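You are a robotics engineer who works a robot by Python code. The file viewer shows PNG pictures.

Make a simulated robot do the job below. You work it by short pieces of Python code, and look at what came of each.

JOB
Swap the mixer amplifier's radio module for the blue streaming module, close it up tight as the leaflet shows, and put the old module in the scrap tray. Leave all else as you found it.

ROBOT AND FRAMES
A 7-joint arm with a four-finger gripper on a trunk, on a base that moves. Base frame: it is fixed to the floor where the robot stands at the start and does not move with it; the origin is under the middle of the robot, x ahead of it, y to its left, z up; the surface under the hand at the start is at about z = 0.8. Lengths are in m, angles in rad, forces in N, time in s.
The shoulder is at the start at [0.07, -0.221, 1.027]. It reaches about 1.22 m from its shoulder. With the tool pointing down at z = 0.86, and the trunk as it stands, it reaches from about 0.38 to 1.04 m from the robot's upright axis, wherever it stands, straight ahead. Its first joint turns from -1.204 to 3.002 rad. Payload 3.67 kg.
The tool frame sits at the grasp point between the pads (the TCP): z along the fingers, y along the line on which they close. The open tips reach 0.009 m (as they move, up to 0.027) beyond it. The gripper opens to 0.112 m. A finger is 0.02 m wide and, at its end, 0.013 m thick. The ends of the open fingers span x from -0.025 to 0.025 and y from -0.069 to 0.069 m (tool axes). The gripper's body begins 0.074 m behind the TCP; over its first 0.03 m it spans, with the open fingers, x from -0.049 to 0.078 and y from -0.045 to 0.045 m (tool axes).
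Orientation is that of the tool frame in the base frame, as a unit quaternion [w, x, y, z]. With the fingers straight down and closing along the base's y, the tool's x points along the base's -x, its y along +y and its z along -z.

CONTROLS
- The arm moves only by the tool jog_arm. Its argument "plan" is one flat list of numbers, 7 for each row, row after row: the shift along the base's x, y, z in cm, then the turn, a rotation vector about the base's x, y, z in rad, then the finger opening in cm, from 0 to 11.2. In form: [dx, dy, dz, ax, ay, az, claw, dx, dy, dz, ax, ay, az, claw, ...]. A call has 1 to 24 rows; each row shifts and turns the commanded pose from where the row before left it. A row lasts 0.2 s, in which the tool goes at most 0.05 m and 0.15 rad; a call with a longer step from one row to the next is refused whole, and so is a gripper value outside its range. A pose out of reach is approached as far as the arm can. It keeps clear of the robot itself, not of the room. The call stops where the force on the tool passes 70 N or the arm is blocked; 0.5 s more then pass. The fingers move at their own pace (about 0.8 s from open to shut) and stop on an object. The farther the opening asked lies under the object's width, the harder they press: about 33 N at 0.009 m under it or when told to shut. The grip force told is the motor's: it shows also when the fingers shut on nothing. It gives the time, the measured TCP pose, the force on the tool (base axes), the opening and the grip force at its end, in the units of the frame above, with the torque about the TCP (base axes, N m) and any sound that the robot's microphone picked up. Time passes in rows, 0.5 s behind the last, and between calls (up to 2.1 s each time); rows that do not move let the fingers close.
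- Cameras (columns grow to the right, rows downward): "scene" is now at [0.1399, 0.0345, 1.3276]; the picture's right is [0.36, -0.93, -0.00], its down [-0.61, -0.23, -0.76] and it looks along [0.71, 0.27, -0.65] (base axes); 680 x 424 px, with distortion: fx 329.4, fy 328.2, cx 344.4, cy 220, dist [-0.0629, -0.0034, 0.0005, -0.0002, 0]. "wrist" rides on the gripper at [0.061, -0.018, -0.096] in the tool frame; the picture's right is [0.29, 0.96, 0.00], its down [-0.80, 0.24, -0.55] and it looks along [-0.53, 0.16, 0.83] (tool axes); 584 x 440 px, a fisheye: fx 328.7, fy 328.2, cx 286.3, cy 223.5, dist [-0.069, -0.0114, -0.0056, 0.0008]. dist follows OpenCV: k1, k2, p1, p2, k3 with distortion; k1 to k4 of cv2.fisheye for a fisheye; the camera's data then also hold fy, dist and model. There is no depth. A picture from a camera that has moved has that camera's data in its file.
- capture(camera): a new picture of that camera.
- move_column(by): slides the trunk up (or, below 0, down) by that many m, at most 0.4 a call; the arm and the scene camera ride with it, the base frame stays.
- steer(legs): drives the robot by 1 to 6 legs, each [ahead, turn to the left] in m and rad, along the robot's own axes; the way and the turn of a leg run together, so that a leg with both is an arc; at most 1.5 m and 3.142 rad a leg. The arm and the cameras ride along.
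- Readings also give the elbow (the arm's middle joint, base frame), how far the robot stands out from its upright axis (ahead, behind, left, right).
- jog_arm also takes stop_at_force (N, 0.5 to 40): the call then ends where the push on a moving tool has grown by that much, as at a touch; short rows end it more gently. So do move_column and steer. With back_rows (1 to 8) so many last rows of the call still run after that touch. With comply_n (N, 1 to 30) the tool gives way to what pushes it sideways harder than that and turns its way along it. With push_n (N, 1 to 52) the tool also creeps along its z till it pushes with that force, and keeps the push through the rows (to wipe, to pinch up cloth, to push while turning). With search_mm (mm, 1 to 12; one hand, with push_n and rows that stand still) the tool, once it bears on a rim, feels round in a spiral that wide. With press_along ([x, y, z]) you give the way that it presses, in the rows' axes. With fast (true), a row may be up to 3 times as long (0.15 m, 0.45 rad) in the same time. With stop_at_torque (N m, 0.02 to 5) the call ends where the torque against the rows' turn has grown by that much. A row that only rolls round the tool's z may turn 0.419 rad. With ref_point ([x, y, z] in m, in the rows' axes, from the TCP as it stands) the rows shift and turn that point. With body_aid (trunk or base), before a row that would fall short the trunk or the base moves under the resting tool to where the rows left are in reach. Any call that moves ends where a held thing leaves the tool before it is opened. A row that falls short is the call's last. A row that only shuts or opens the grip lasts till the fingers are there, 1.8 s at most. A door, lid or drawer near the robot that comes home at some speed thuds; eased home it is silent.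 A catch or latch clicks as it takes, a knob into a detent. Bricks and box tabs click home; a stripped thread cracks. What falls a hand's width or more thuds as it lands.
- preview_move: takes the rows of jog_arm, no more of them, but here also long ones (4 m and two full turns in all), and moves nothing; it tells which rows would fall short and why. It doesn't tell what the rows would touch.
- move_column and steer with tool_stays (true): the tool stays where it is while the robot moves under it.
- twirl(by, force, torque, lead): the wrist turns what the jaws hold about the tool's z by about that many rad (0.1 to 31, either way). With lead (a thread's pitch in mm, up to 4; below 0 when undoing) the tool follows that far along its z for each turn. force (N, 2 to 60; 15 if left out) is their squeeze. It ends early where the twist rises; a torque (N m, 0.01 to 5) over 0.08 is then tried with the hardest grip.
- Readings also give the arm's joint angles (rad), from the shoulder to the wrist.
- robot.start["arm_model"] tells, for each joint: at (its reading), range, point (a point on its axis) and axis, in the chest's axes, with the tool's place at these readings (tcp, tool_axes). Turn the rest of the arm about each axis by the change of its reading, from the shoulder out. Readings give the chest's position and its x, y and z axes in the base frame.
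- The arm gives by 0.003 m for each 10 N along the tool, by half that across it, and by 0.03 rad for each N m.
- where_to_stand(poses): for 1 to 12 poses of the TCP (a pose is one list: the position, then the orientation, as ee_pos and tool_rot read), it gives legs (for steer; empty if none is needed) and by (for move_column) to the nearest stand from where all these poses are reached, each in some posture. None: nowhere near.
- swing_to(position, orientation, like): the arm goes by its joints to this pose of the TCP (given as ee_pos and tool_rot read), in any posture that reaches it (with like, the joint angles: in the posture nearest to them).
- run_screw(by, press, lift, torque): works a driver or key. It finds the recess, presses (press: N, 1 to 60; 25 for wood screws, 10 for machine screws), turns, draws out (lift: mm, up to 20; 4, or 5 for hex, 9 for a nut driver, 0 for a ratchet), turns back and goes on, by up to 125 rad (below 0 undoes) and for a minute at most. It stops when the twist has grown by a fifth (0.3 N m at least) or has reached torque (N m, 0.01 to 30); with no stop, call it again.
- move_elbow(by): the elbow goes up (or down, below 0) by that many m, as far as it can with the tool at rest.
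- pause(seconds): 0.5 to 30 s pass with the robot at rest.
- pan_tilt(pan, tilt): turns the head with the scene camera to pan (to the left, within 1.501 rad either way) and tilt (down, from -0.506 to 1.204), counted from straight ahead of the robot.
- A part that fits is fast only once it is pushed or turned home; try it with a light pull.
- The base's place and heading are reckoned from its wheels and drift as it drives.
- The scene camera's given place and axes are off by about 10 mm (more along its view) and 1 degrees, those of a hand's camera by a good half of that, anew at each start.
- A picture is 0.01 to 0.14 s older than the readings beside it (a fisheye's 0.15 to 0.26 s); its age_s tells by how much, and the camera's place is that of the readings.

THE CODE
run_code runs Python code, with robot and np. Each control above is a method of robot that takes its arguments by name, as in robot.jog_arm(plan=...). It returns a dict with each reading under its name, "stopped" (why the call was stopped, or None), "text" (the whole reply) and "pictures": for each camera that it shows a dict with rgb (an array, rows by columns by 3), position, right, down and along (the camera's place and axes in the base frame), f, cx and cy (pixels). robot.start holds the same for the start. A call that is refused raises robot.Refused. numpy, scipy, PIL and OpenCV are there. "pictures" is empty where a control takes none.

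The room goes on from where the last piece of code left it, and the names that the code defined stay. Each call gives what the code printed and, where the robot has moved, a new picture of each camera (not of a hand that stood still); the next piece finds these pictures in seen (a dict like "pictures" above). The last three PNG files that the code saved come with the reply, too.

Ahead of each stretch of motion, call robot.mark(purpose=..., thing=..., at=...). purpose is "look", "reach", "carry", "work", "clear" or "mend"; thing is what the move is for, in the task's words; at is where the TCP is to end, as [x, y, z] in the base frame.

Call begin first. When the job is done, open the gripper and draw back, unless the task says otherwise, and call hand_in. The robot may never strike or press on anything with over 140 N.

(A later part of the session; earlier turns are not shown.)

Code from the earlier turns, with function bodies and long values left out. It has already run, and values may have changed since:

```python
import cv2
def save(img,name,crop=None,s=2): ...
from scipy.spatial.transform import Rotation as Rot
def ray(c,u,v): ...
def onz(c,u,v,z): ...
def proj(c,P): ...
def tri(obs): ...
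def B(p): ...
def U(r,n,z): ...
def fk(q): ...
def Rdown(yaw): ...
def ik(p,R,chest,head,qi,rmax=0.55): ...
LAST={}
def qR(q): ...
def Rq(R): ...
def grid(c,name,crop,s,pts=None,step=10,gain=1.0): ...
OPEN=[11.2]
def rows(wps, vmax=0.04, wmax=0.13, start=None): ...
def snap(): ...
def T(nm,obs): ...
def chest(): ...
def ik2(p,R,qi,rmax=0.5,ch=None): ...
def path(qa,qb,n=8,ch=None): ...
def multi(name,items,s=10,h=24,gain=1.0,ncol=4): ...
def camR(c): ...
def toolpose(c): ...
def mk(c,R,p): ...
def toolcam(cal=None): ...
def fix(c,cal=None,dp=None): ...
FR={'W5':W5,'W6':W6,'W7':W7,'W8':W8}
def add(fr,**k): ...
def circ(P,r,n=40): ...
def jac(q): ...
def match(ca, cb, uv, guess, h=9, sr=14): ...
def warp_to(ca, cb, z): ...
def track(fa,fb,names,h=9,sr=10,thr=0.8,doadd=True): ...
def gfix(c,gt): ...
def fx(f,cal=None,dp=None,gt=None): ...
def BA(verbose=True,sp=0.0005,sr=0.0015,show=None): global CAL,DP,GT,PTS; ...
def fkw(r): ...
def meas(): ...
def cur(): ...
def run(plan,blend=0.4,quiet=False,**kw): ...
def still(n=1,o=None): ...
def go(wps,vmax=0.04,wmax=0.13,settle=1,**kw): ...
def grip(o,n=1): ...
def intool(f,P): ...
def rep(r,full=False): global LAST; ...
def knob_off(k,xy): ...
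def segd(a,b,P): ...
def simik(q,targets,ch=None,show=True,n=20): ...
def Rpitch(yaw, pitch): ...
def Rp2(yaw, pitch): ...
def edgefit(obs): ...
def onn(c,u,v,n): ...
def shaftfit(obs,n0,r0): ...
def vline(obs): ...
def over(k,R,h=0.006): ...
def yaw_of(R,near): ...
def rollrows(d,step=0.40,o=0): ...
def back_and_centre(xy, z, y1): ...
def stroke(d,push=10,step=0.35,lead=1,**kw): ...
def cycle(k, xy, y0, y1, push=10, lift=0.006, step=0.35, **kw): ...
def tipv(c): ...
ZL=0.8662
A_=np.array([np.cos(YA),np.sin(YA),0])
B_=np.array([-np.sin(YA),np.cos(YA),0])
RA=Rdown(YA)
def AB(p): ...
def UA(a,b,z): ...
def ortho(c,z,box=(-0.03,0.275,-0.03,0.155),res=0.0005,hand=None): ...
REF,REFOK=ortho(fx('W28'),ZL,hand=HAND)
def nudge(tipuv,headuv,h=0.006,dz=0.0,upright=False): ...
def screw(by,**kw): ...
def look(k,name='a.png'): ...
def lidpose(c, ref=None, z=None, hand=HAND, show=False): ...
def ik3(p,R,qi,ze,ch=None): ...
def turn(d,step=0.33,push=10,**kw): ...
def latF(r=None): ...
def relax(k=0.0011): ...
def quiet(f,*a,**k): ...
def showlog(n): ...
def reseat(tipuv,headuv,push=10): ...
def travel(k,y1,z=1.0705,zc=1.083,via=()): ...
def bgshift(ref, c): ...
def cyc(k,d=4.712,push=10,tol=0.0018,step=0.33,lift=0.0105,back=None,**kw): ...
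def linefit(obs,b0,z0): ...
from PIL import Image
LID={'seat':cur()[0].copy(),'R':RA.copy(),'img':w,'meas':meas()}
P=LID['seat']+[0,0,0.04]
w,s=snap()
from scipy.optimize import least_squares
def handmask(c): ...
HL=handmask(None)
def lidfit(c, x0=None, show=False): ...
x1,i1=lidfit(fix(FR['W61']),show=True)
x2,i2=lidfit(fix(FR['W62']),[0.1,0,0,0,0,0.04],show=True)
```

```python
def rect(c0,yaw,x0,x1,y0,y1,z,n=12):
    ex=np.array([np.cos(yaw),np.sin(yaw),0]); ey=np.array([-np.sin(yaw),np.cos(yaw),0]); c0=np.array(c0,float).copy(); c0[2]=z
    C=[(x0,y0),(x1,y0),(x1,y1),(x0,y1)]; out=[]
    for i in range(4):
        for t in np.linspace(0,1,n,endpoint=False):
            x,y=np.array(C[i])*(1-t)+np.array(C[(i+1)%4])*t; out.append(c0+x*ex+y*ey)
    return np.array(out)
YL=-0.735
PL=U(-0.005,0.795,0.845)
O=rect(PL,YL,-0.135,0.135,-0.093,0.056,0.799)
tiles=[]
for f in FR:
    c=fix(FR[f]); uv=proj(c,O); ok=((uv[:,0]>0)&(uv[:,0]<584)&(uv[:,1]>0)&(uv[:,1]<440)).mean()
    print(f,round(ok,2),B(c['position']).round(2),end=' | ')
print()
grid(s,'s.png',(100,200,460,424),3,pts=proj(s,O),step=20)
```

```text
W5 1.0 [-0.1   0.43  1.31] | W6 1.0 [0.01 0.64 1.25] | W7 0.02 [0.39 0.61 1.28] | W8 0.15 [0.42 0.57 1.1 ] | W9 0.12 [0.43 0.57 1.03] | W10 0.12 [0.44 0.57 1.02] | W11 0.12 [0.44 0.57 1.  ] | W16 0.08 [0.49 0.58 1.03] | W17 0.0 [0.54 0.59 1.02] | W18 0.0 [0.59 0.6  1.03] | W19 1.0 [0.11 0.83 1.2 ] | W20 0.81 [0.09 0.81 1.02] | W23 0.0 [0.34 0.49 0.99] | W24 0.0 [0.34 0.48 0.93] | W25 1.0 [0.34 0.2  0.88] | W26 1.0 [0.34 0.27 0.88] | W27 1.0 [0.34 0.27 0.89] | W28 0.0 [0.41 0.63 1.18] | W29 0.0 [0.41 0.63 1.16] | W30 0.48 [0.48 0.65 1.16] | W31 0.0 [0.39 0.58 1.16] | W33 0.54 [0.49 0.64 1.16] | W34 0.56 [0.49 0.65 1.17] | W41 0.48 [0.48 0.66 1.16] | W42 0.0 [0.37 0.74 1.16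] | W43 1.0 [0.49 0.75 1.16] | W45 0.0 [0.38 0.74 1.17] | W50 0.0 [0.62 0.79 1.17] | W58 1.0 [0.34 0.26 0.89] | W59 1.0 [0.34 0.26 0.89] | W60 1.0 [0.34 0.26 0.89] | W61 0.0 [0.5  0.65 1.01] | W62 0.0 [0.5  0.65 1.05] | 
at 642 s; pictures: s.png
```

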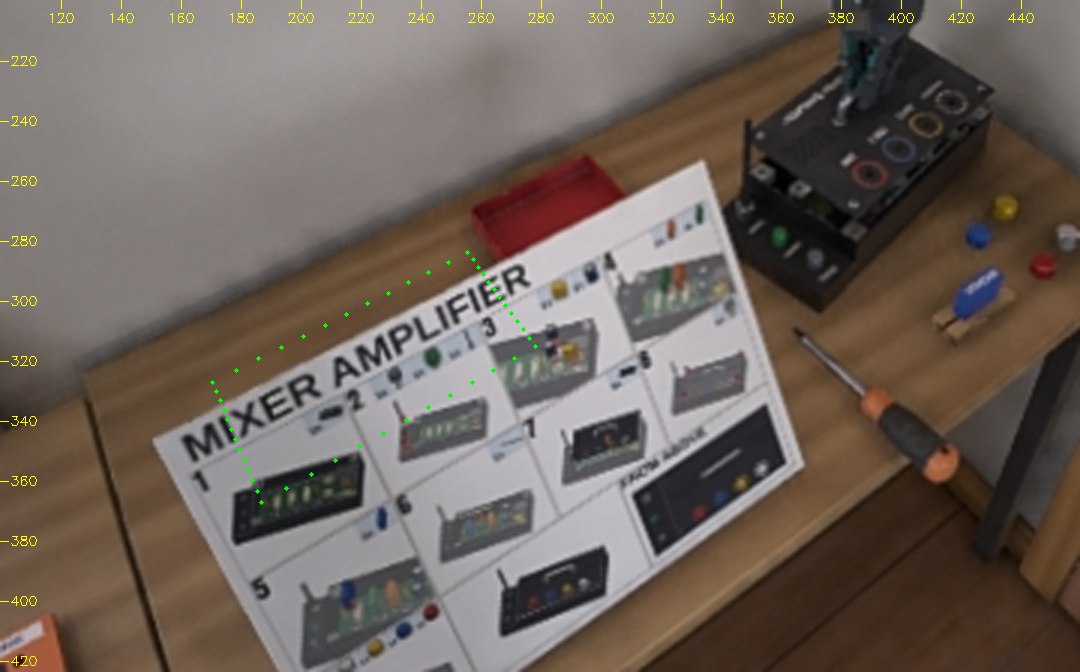

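```python
c=fx('W6'); grid(c,'a.png',(0,0,584,440),2,pts=proj(c,O),step=50)
c=fx('W19'); grid(c,'b.png',(0,0,584,440),2,pts=proj(c,O),step=50)
RL=Rdown(YL)
path=[(U(0.555,0.72,1.02),Rdown(-0.58)),(U(0.46,0.79,1.05),Rdown(-0.66)),(U(0.15,0.795,1.03),RL),(U(0.02,0.795,0.97),RL),(U(-0.005,0.795,0.90),RL),(PL,RL)]
simik(LAST['joint angles'],path)
```

```text
[ 2.06  0.73  0.48  1.32 -0.94 -1.02  1.38] elb [0.51 0.3  1.48] maxr 0.53 fore 0.318 hand 0.300 lim 0.90 j6 0.92
[ 2.04  0.58  0.53  1.27 -0.87 -1.05  1.55] elb [0.45 0.36 1.49] maxr 0.51 fore 0.330 hand 0.267 lim 0.90 j6 1.02
[ 2.09  0.25  0.57  1.52 -0.84 -0.88  2.07] elb [0.31 0.44 1.54] maxr 0.45 fore 0.274 hand 0.197 lim 0.65 j6 0.88
[ 2.01  0.06  0.6   1.48 -0.83 -0.8   2.23] elb [0.22 0.49 1.51] maxr 0.31 fore 0.235 hand 0.201 lim 0.46 j6 0.80
[ 1.91 -0.01  0.57  1.43 -0.86 -0.74  2.26] elb [0.19 0.52 1.46] maxr 0.22 fore 0.193 hand 0.201 lim 0.39 j6 0.74
[ 1.83 -0.03  0.54  1.38 -0.88 -0.7   2.27] elb [0.18 0.53 1.42] maxr 0.19 fore 0.163 hand 0.201 lim 0.37 j6 0.70
at 642 s; pictures: a.png, b.png
```

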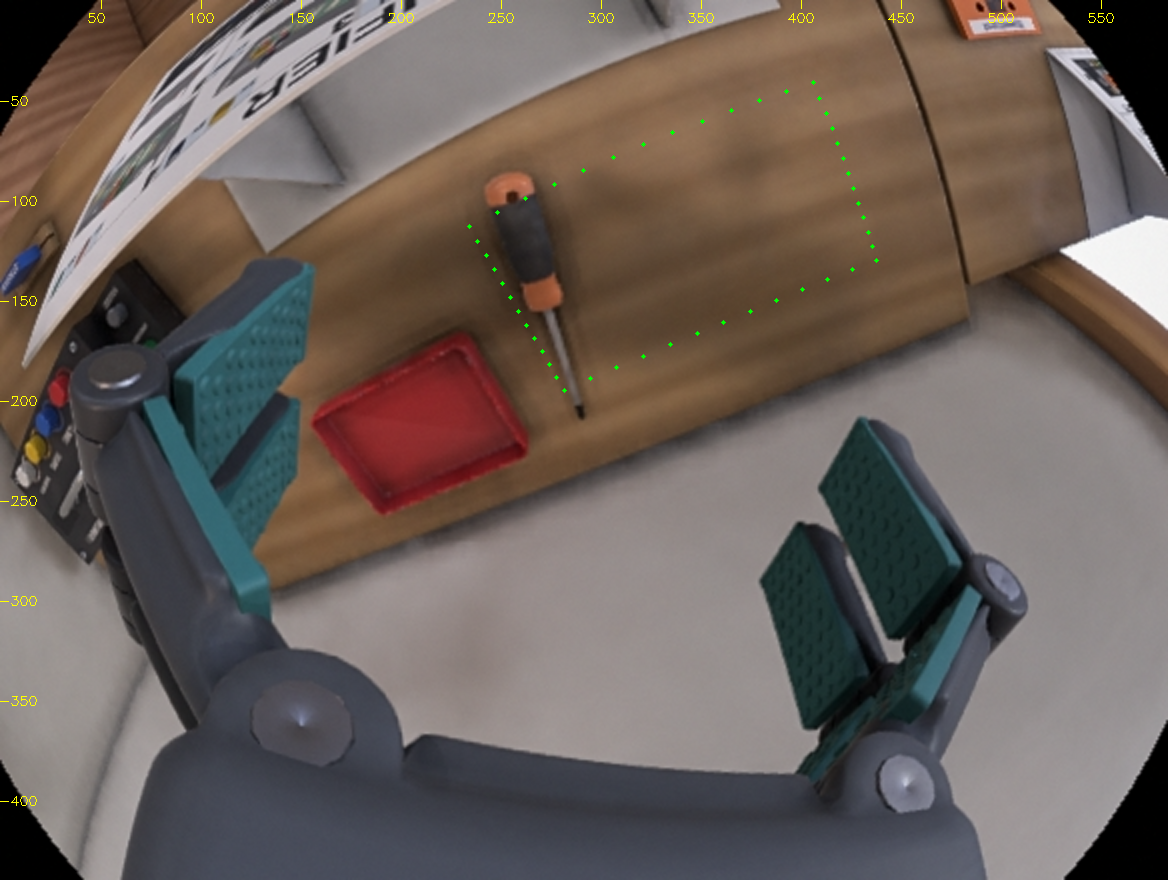

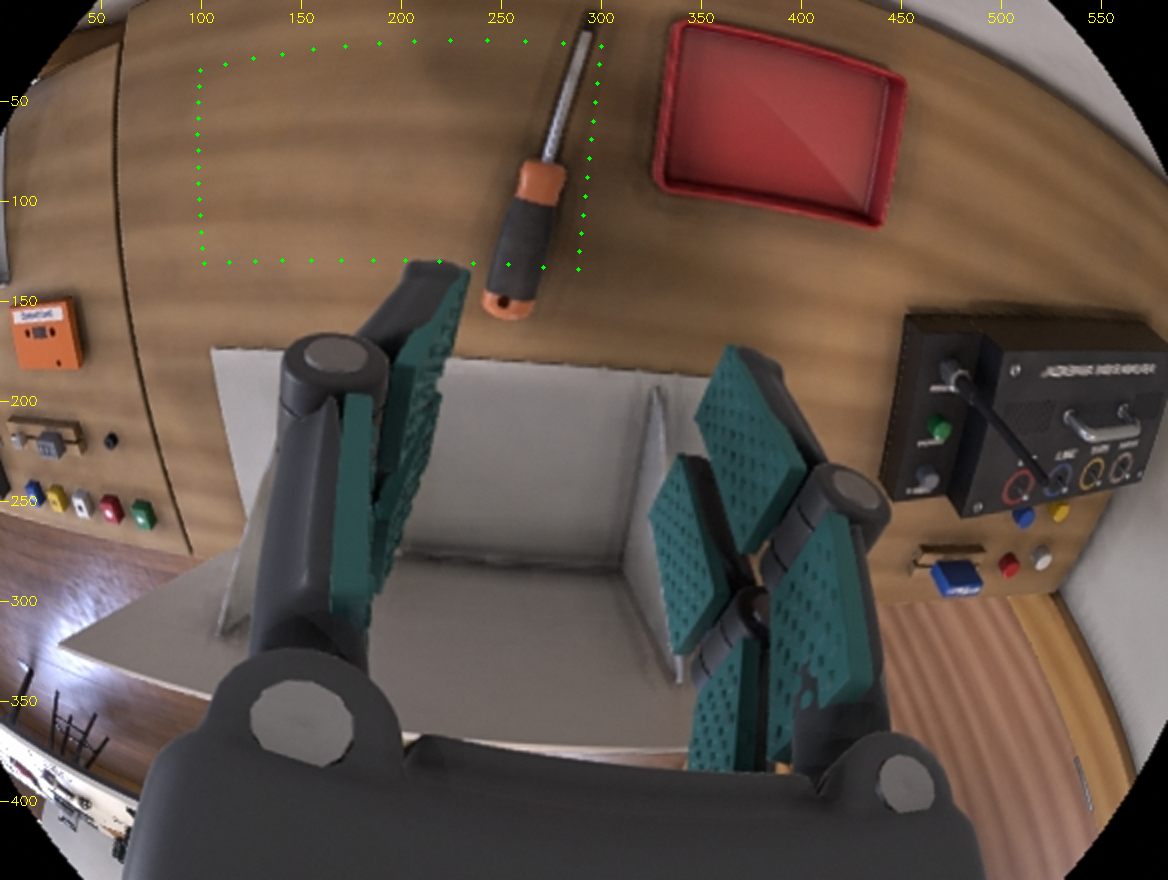

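```python
from scipy.interpolate import PchipInterpolator
def flow(wps,vmax=0.04,wmax=0.12,acc=0.012,start=None,vend=None):
    # smooth rows through waypoints (pos,R,open): eased in and out
    p,R=cur() if start is None else start
    Ps=[np.array(p,float)];Rs=[R];Os=[OPEN[0]]
    for w_ in wps:
        Ps.append(np.array(w_[0],float) if w_[0] is not None else Ps[-1]); Rs.append(w_[1] if w_[1] is not None else Rs[-1]); Os.append(w_[2] if len(w_)>2 and w_[2] is not None else Os[-1])
    k=vmax/wmax; S=[0]
    for i in range(1,len(Ps)): S.append(S[-1]+max(np.linalg.norm(Ps[i]-Ps[i-1]),k*np.linalg.norm(Rot.from_matrix(Rs[i]@Rs[i-1].T).as_rotvec()),1e-4))
    from scipy.spatial.transform import Slerp
    fp=PchipInterpolator(S,np.array(Ps)); fr=Slerp(S,Rot.from_matrix(Rs))
    ss=np.linspace(0,S[-1],2001); pp=fp(ss); rr=fr(ss)
    dl=np.maximum(np.linalg.norm(np.diff(pp,axis=0),axis=1),k*(rr[1:]*rr[:-1].inv()).magnitude()); L=np.r_[0,np.cumsum(dl)]
    n=1
    while True:
        v=np.array([min(vmax,acc*(i+1),(acc if vend is None else vend)+acc*(n-1-i)) for i in range(n)])
        if v.sum()>=L[-1]: break
        n+=1
    l=np.r_[0,np.cumsum(v)]*L[-1]/v.sum(); sv=np.clip(np.interp(l,L,ss),0,S[-1]); plan=[]
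    for i in range(n):
        o=Os[min(len(S)-1,max(1,np.searchsorted(S,(sv[i]+sv[i+1])/2)))]
        plan.append([*((fp(sv[i+1])-fp(sv[i]))*100),*(fr(sv[i+1])*fr(sv[i]).inv()).as_rotvec(),o])
    return plan
def fl(wps,settle=1,vmax=0.04,wmax=0.12,acc=0.012,vend=None,**kw):
    plan=flow(wps,vmax,wmax,acc,vend=vend); print(len(plan),'rows'); return run(plan+[[0,0,0,0,0,0,plan[-1][6]]]*settle,**kw)
def Rlid(yaw,t): return Rot.from_rotvec(-t*np.array([np.cos(yaw),np.sin(yaw),0])).as_matrix()@Rdown(yaw)
path=[(U(0.56,0.705,1.025),Rlid(-0.56,0.03),0),(U(0.46,0.78,1.065),Rlid(-0.64,0.08),0),(U(0.18,0.795,1.03),Rlid(YL,0.1),0),(U(0.02,0.795,0.95),Rlid(YL,0.1),0),(U(-0.005,0.795,0.875),Rlid(YL,0.1),0)]
plan=flow(path,0.042,acc=0.011); print(len(plan))
# clearance of the lid from the antenna's top
p,R=cur(); ANT=UA(-0.043,0.111,0.974); Mt=RA.T@Rot.from_rotvec(0.1*A_).as_matrix()
G=np.array([Mt@(UA(a,b,ZL-0.008)-LID['seat']) for a in np.linspace(-0.013,0.257,55) for b in np.linspace(-0.012,0.137,31)])
for row in plan:
    p=p+np.array(row[:3])/100; R=Rot.from_rotvec(row[3:6]).as_matrix()@R; Q=p+G@R.T
    d=np.hypot(np.linalg.norm(Q[:,:2]-ANT[:2],axis=1),np.maximum(0,Q[:,2]-ANT[2])).min()
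    print(B(p).round(3),'ant %.3f low %.3f nmax %.3f'%(d,Q[:,2].min(),max(B(q)[1] for q in Q[::30])))
```

```text
22
[0.567 0.684 0.959] ant 0.032 low 0.900 nmax 0.746
[0.568 0.688 0.979] ant 0.034 low 0.921 nmax 0.750
[0.565 0.698 1.009] ant 0.033 low 0.951 nmax 0.759
[0.547 0.717 1.038] ant 0.022 low 0.982 nmax 0.777
[0.519 0.74  1.053] ant 0.026 low 0.998 nmax 0.799
[0.487 0.763 1.062] ant 0.035 low 1.008 nmax 0.821
[0.454 0.783 1.065] ant 0.039 low 1.013 nmax 0.841
[0.416 0.796 1.063] ant 0.043 low 1.011 nmax 0.854
[0.377 0.801 1.06 ] ant 0.045 low 1.008 nmax 0.858
[0.337 0.802 1.056] ant 0.043 low 1.004 nmax 0.859
[0.298 0.8   1.051] ant 0.039 low 0.999 nmax 0.857
[0.258 0.798 1.045] ant 0.033 low 0.994 nmax 0.854
[0.219 0.796 1.038] ant 0.050 low 0.987 nmax 0.852
[0.18  0.795 1.03 ] ant 0.085 low 0.979 nmax 0.851
[0.142 0.796 1.02 ] ant 0.123 low 0.969 nmax 0.851
[0.104 0.796 1.006] ant 0.160 low 0.956 nmax 0.851
[0.068 0.795 0.989] ant 0.196 low 0.939 nmax 0.851
[0.035 0.795 0.967] ant 0.228 low 0.916 nmax 0.851
[0.012 0.795 0.935] ant 0.252 low 0.884 nmax 0.851
[0.001 0.795 0.906] ant 0.263 low 0.855 nmax 0.851
[-0.003  0.795  0.885] ant 0.267 low 0.835 nmax 0.851
[-0.005  0.795  0.875] ant 0.269 low 0.824 nmax 0.851
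at 642 s; pictures: none, as the robot has not moved
```

```python
robot.mark(purpose='carry',thing='lid',at=[float(x) for x in PL])
r=run(plan+still(2))
w,s=snap(); FR['W63']=w; S_open=s
grid(w,'w.png',(0,0,584,440),2,step=50)
grid(s,'s.png',(330,200,450,310),9,step=20,gain=1.5)
def lidin(c,x0=(0.1,0,0,0,0,0)):
    # lid pose in the hand: as if the hand stood at the seat
    t=toolcam(); cc=mk(c,RA@camR(t),LID['seat']+RA@t['position']); return lidfit(cc,x0)[0]
for f,g in (('W61',0),('W62',.1),('W63',.1)): lidin(FR[f],(g,0,0,0,0,0))
```

```text
| p [0.5302 0.5931 0.876 ] B [-0.0042  0.7955] yaw -0.729 z [-0.065 -0.076 -0.995] F [0.3, -0.8, -3.7] T [0.02, -0.02, -0.01] open 0.0097 grip 32.7 elbB [0.19 0.52 1.42] q [ 1.85 -0.01  0.59  1.34 -0.79 -0.85  2.17]
    ['mean force: [-0.1, -0.19, -3.79]']
   meas [0.53   0.5932 0.8755] pred [0.5293 0.5932 0.875 ]
snap 123
lidfit 9 [0.0084 0.0013 0.0011] [ 2.   0.8 -0.6] rms 0.21
lidfit 9 [ 0.1085  0.0073 -0.0017] [ 2.   0.8 -1.4] rms 0.21
lidfit 9 [ 0.112   0.0068 -0.0021] [ 1.9  0.7 -1.3] rms 0.23
at 648 s; pictures: scene, wrist, w.png, s.png
```

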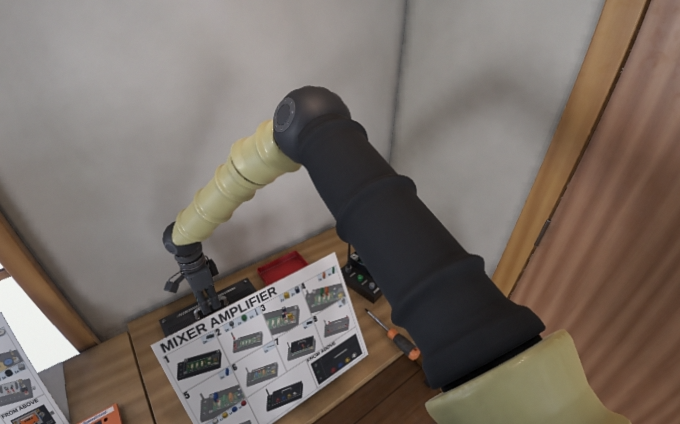

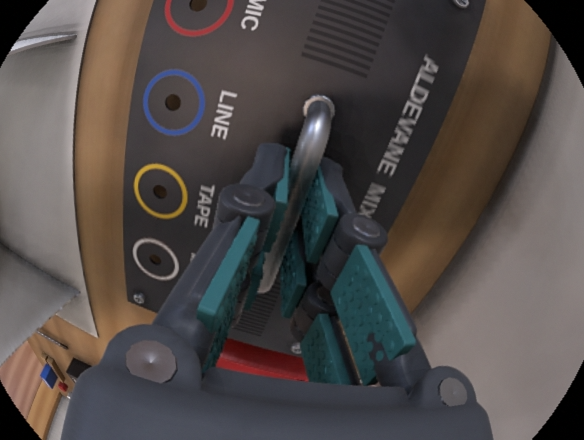

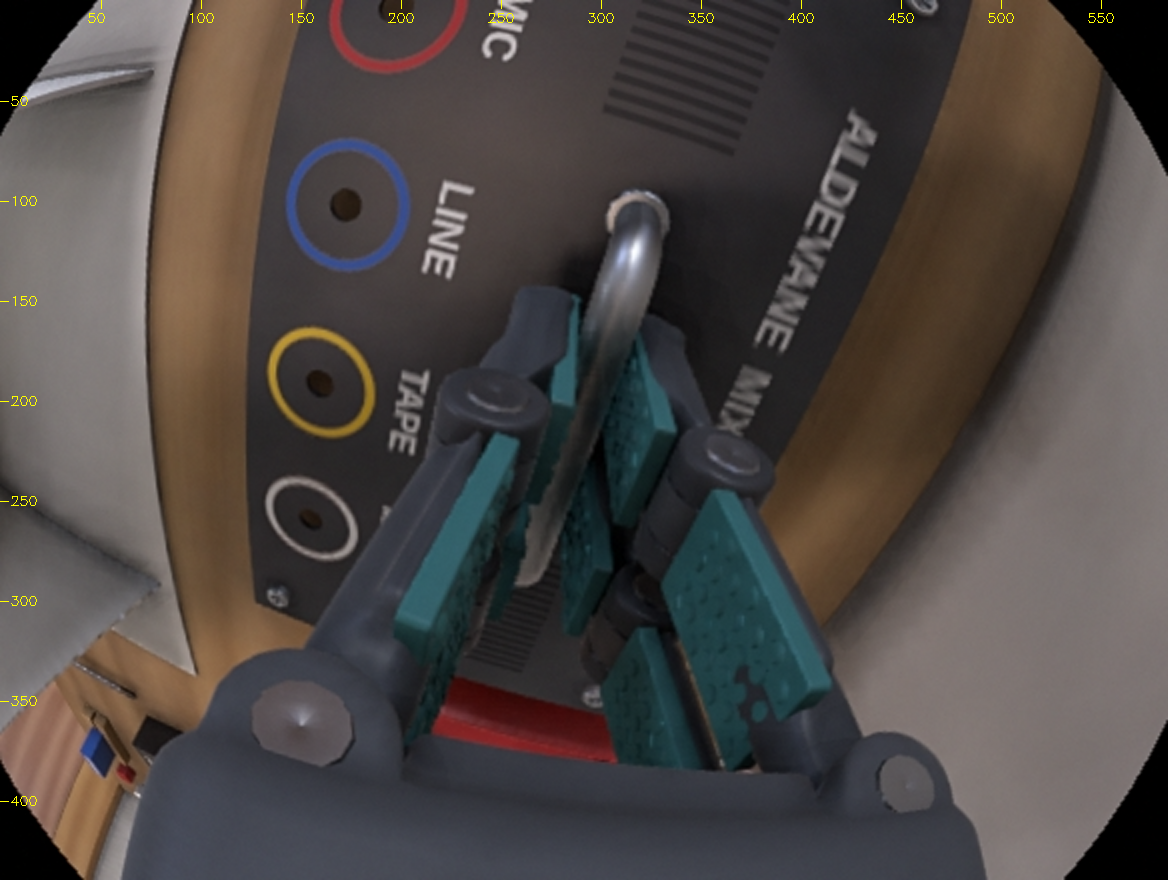

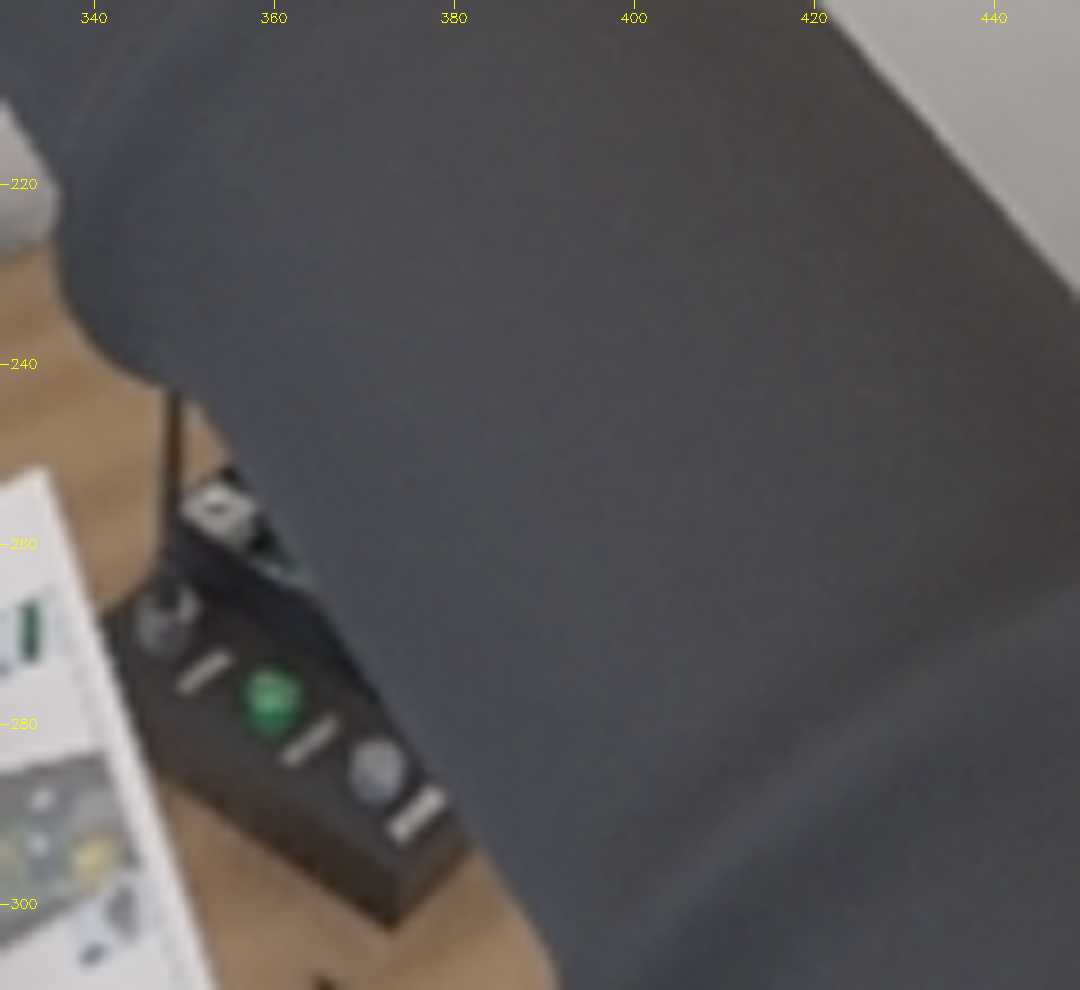

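```python
p,R=cur()
r=go([(U(-0.005,0.795,0.855),R,0,0.005),(U(-0.005,0.795,0.840),R,0,0.0015)],settle=2,stop_at_force=3.0)
w,s=snap(); FR['W64']=w
grid(w,'w.png',(0,0,584,440),2,step=50)
lidin(w)
multi('m.png',[(FR[f],u,v) for u,v in ((138,298),(297,348),(461,8)) for f in ('W61','W62','W63','W64')],s=7,h=36,gain=1.3)
```

```text
STOP stopped in row 15: the force on the tool changed by as much as was asked; the commanded pose now lies on the row's line, as far along as the tool got | p [0.5279 0.5933 0.845 ] B [-0.0061  0.7941] yaw -0.729 z [-0.065 -0.08  -0.995] F [0.6, 0.9, -1.6] T [-0.14, -0.09, 0.01] open 0.0097 grip 32.7 elbB [0.19 0.53 1.4 ] q [ 1.8  -0.03  0.58  1.3  -0.8  -0.84  2.17]
   meas [0.5285 0.5938 0.8447] pred [0.5293 0.5932 0.84  ]
snap 124
lidfit 9 [ 0.1064  0.0051 -0.0035] [ 1.9  0.9 -1.3] rms 0.22
at 651 s; pictures: scene, wrist, w.png, m.png
```

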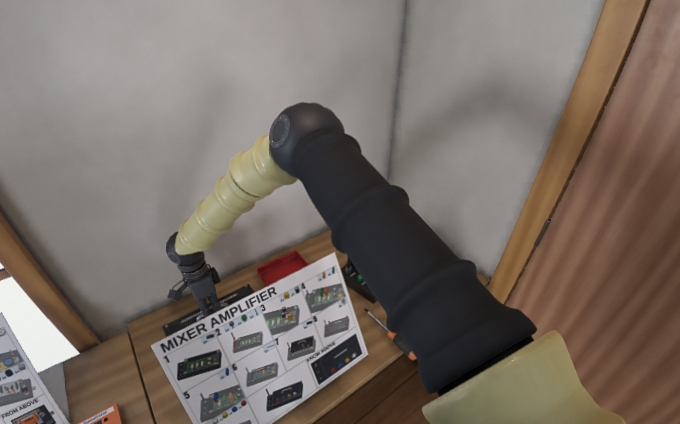

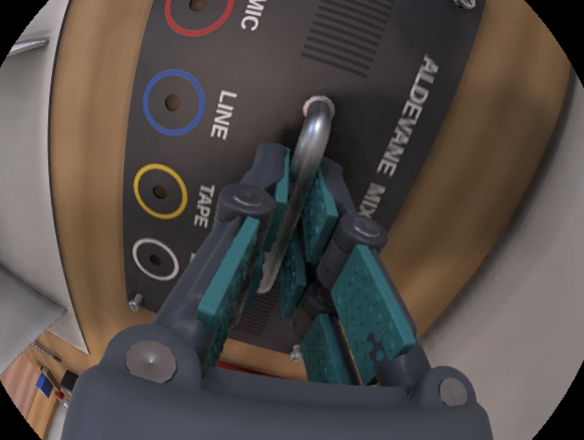

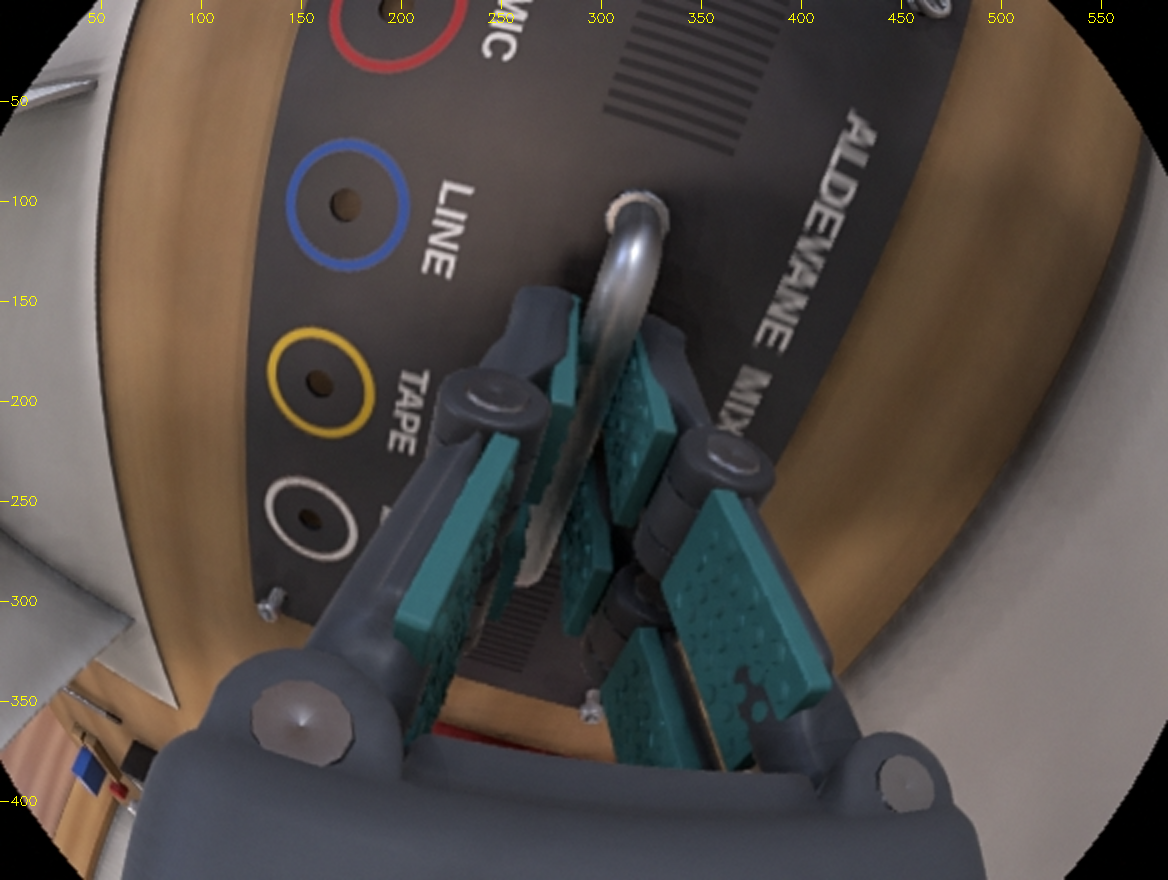

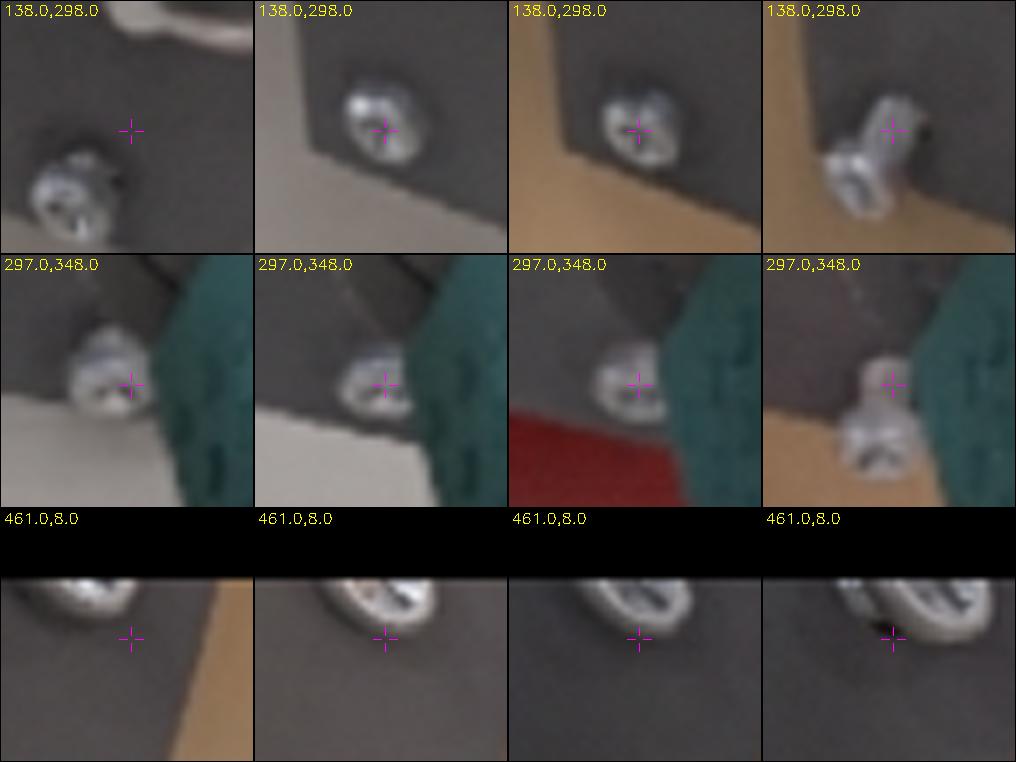

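```python
p,R=cur()
r=go([(p+[0,0,-0.0008],R,0)],settle=1)
LID['park']=cur()[0].copy(); LID['parkR']=cur()[1].copy()
robot.mark(purpose='clear',thing='lid',at=[float(x) for x in LID['park']+[0,0,0.06]])
grip(3.4)
w,s=snap(); FR['W65']=w
grid(w,'a.png',(0,0,584,440),2,step=50)
P=UA(0.055,0.085,1.04)
robot.mark(purpose='reach',thing='hold-down bar',at=[float(x) for x in P])
p,R=cur()
fl([(p+[0,0,0.05],R,3.4),(U(0.06,0.79,0.97),Rdown(-0.71),3.4),(U(0.30,0.75,1.06),Rdown(-0.62),5.0),(P,RA,5.0)],settle=2,vmax=0.045,acc=0.014)
w,s=snap(); FR['W66']=w
grid(w,'w.png',(0,0,584,440),2,step=50)
grid(s,'s.png',(330,200,450,310),9,step=20,gain=1.5)
```

```text
| p [0.528  0.5933 0.845 ] B [-0.006   0.7942] yaw -0.729 z [-0.065 -0.08  -0.995] F [0.5, 0.6, -2.3] T [-0.17, -0.07, 0.03] open 0.0097 grip 33.0 elbB [0.19 0.53 1.4 ] q [ 1.8  -0.03  0.58  1.31 -0.8  -0.84  2.17]
   meas [0.5286 0.5938 0.8447] pred [0.5285 0.5938 0.8439]
 | p [0.5287 0.5922 0.8441] B [-0.0048  0.7939] yaw -0.735 z [-0.065 -0.08  -0.995] F [0.3, -1.2, -0.4] T [0.0, -0.03, 0.0] open 0.034 grip 0.1 elbB [0.18 0.53 1.4 ] q [ 1.8  -0.03  0.57  1.31 -0.8  -0.83  2.18]
    ['mean force: [-0.24, 0.37, -0.08]']
   meas [0.5283 0.5932 0.8444] pred [0.5285 0.5938 0.8442]
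snap 125
17 rows
 | p [0.8229 0.1658 1.0389] B [0.4994 0.6747] yaw -0.555 z [ 0.001  0.002 -1.   ] F [0.1, 0.2, 0.6] T [0.02, -0.01, -0.02] open 0.0502 grip 0.1 elbB [0.51 0.27 1.52] q [ 2.22  0.74  0.39  1.55 -0.98 -0.96  1.49]
    ['mean force: [0.26, -0.17, 0.11]']
   meas [0.8228 0.1659 1.0397] pred [0.8218 0.1656 1.04  ]
snap 126
at 657 s; pictures: scene, wrist, a.png, w.png, s.png
```

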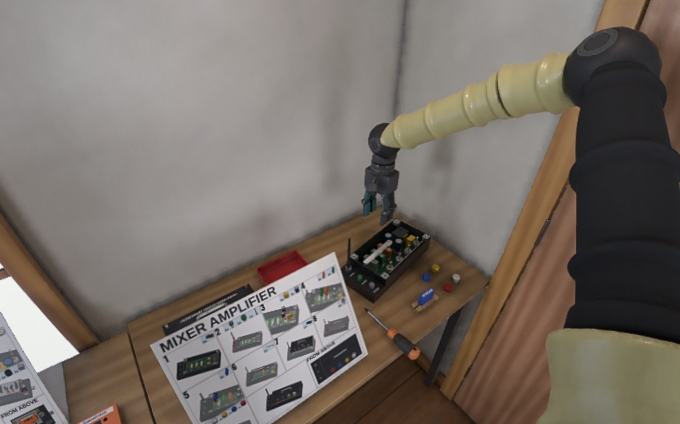

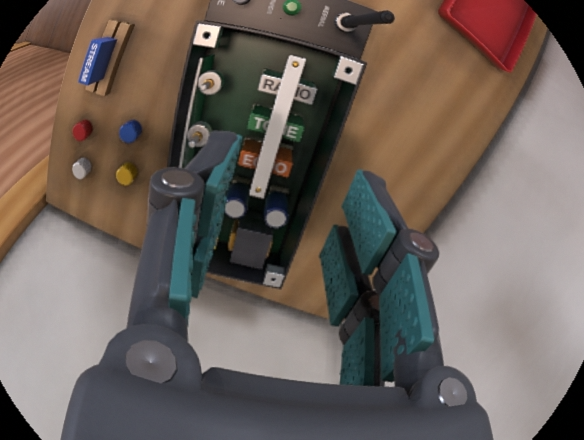

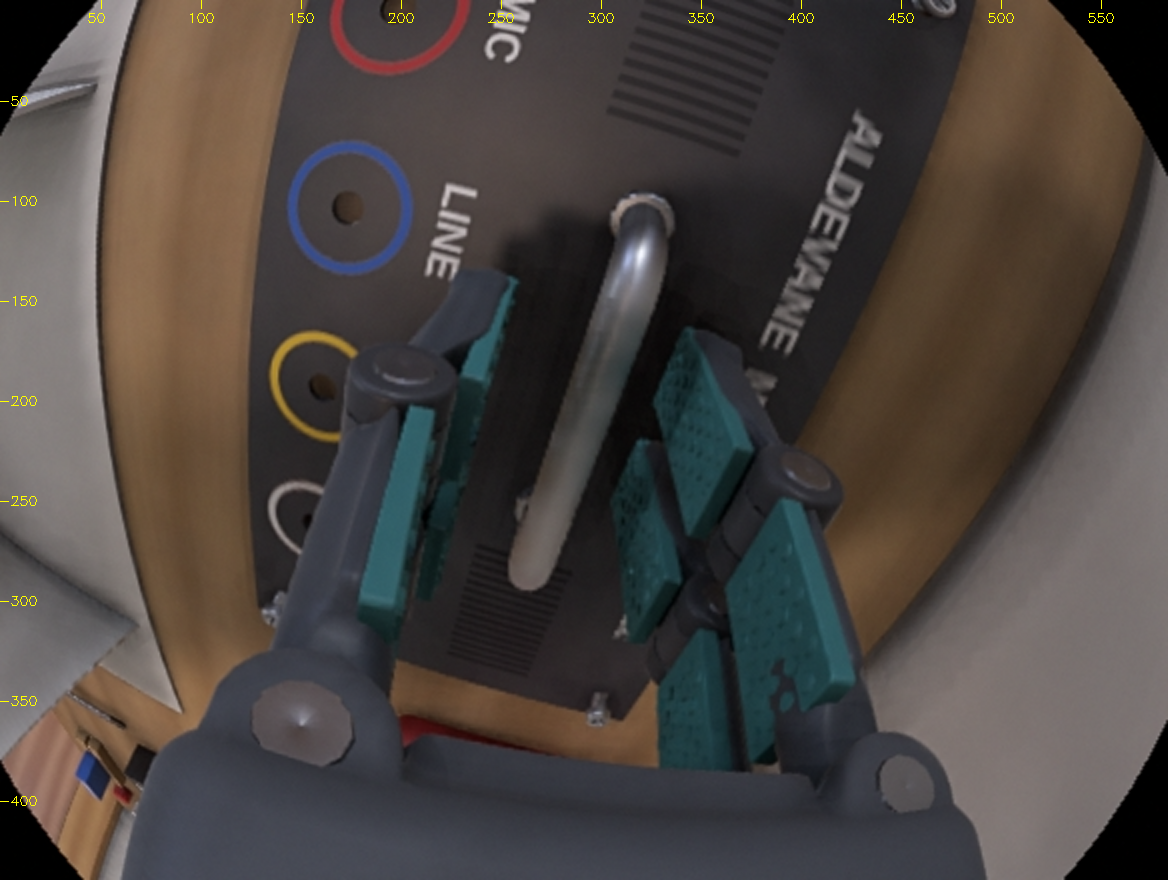

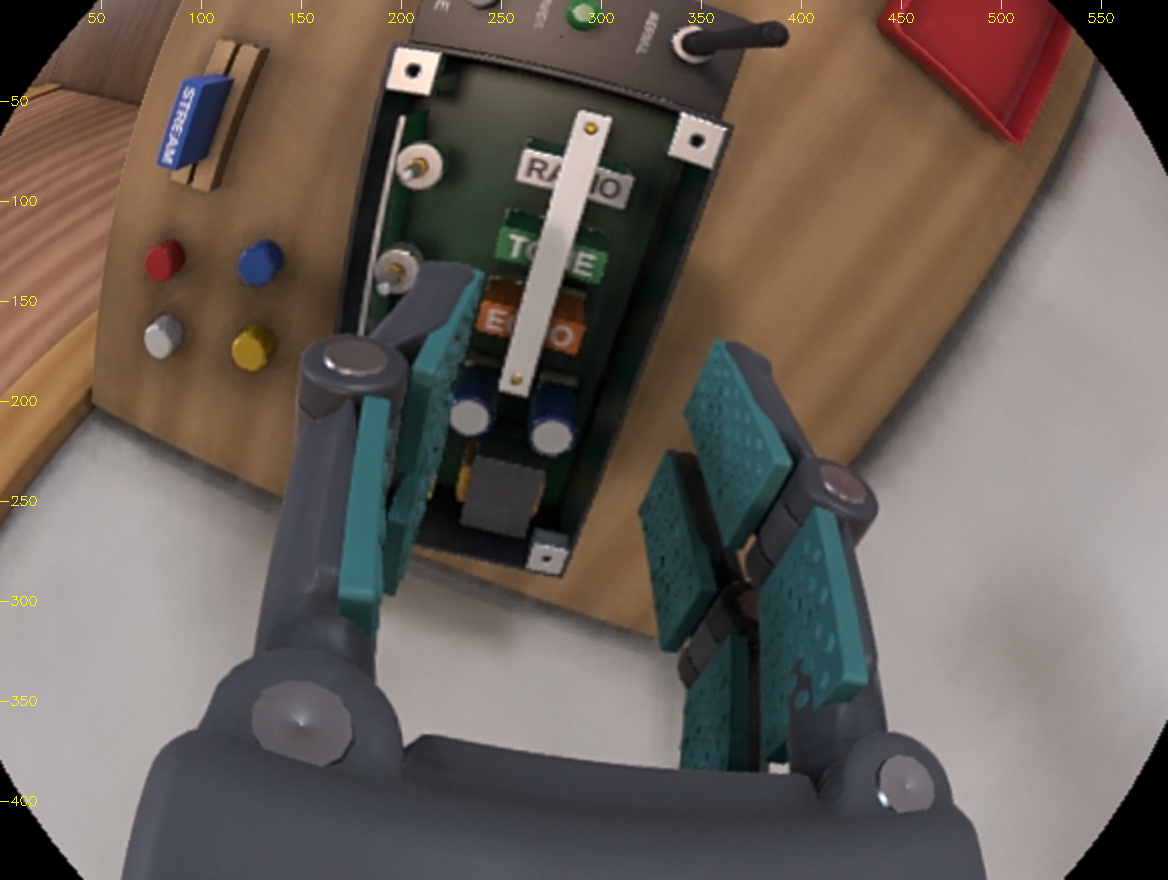

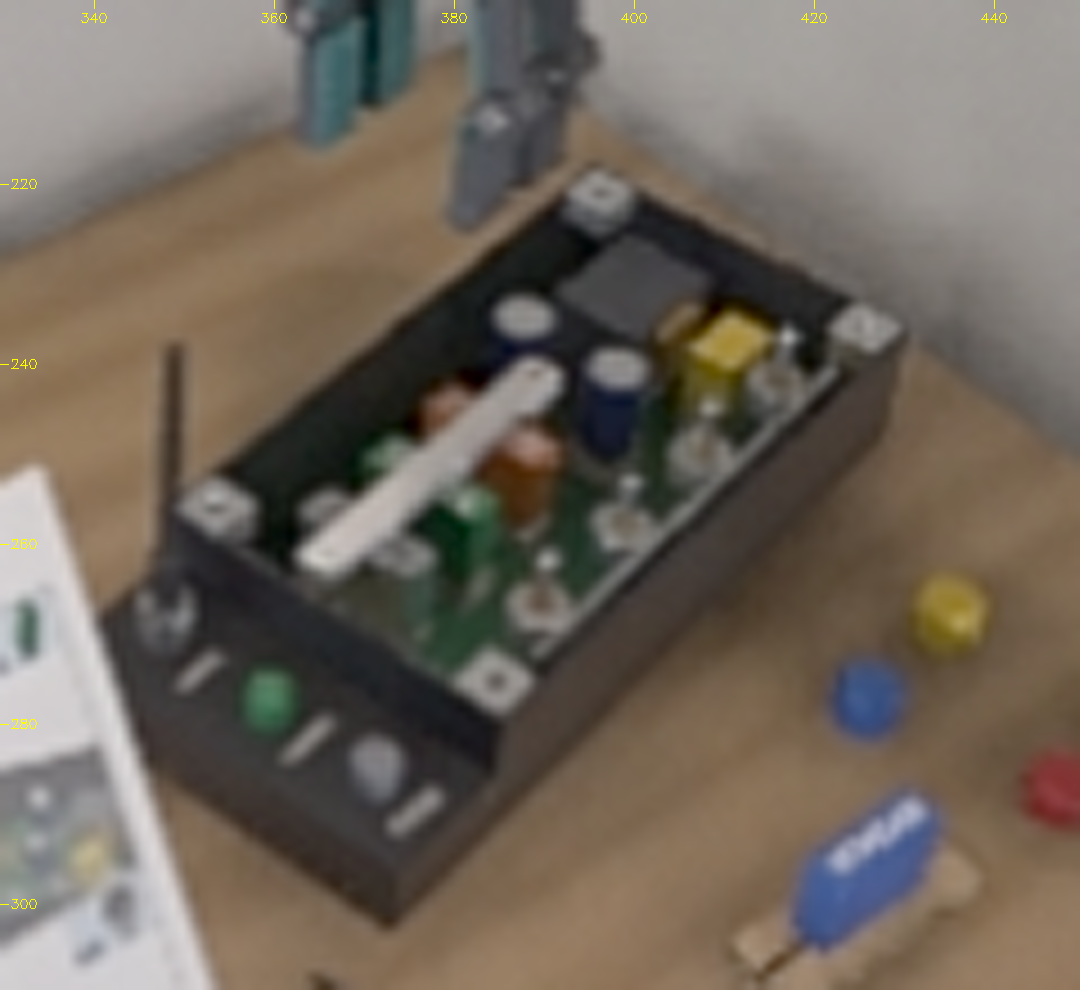

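```python
c=fx('W66')
grid(c,'a.png',(225,45,335,135),10,step=10,gain=1.3)
grid(c,'b.png',(215,125,315,225),10,step=10,gain=1.3)
im,_=ortho(c,0.858,res=0.00025); Image.fromarray((255*(im/255.)**(1/1.4)).astype(np.uint8)).save('o.png')
for n,uv in (('FL',(206.3,35.2)),('BL',(348.3,70)),('BR',(272.8,279)),('pin1',(295,64)),('pin2',(258,189.5))):
    print(n,AB(onz(c,*uv,0.863)).round(4),AB(onz(c,*uv,0.855)).round(4))
print(AB(c['position']))
```

```text
FL [0.0014 0.002  0.863 ] [0.0018 0.0001 0.855 ]
BL [0.0001 0.1256 0.863 ] [0.0005 0.1274 0.855 ]
BR [0.2438 0.1267 0.863 ] [0.2512 0.1285 0.855 ]
pin1 [0.0095 0.0815 0.863 ] [0.0102 0.0819 0.855 ]
pin2 [0.1345 0.0826 0.863 ] [0.1388 0.0831 0.855 ]
[-0.0142  0.0658  1.1403]
at 657 s; pictures: a.png, b.png, o.png
```

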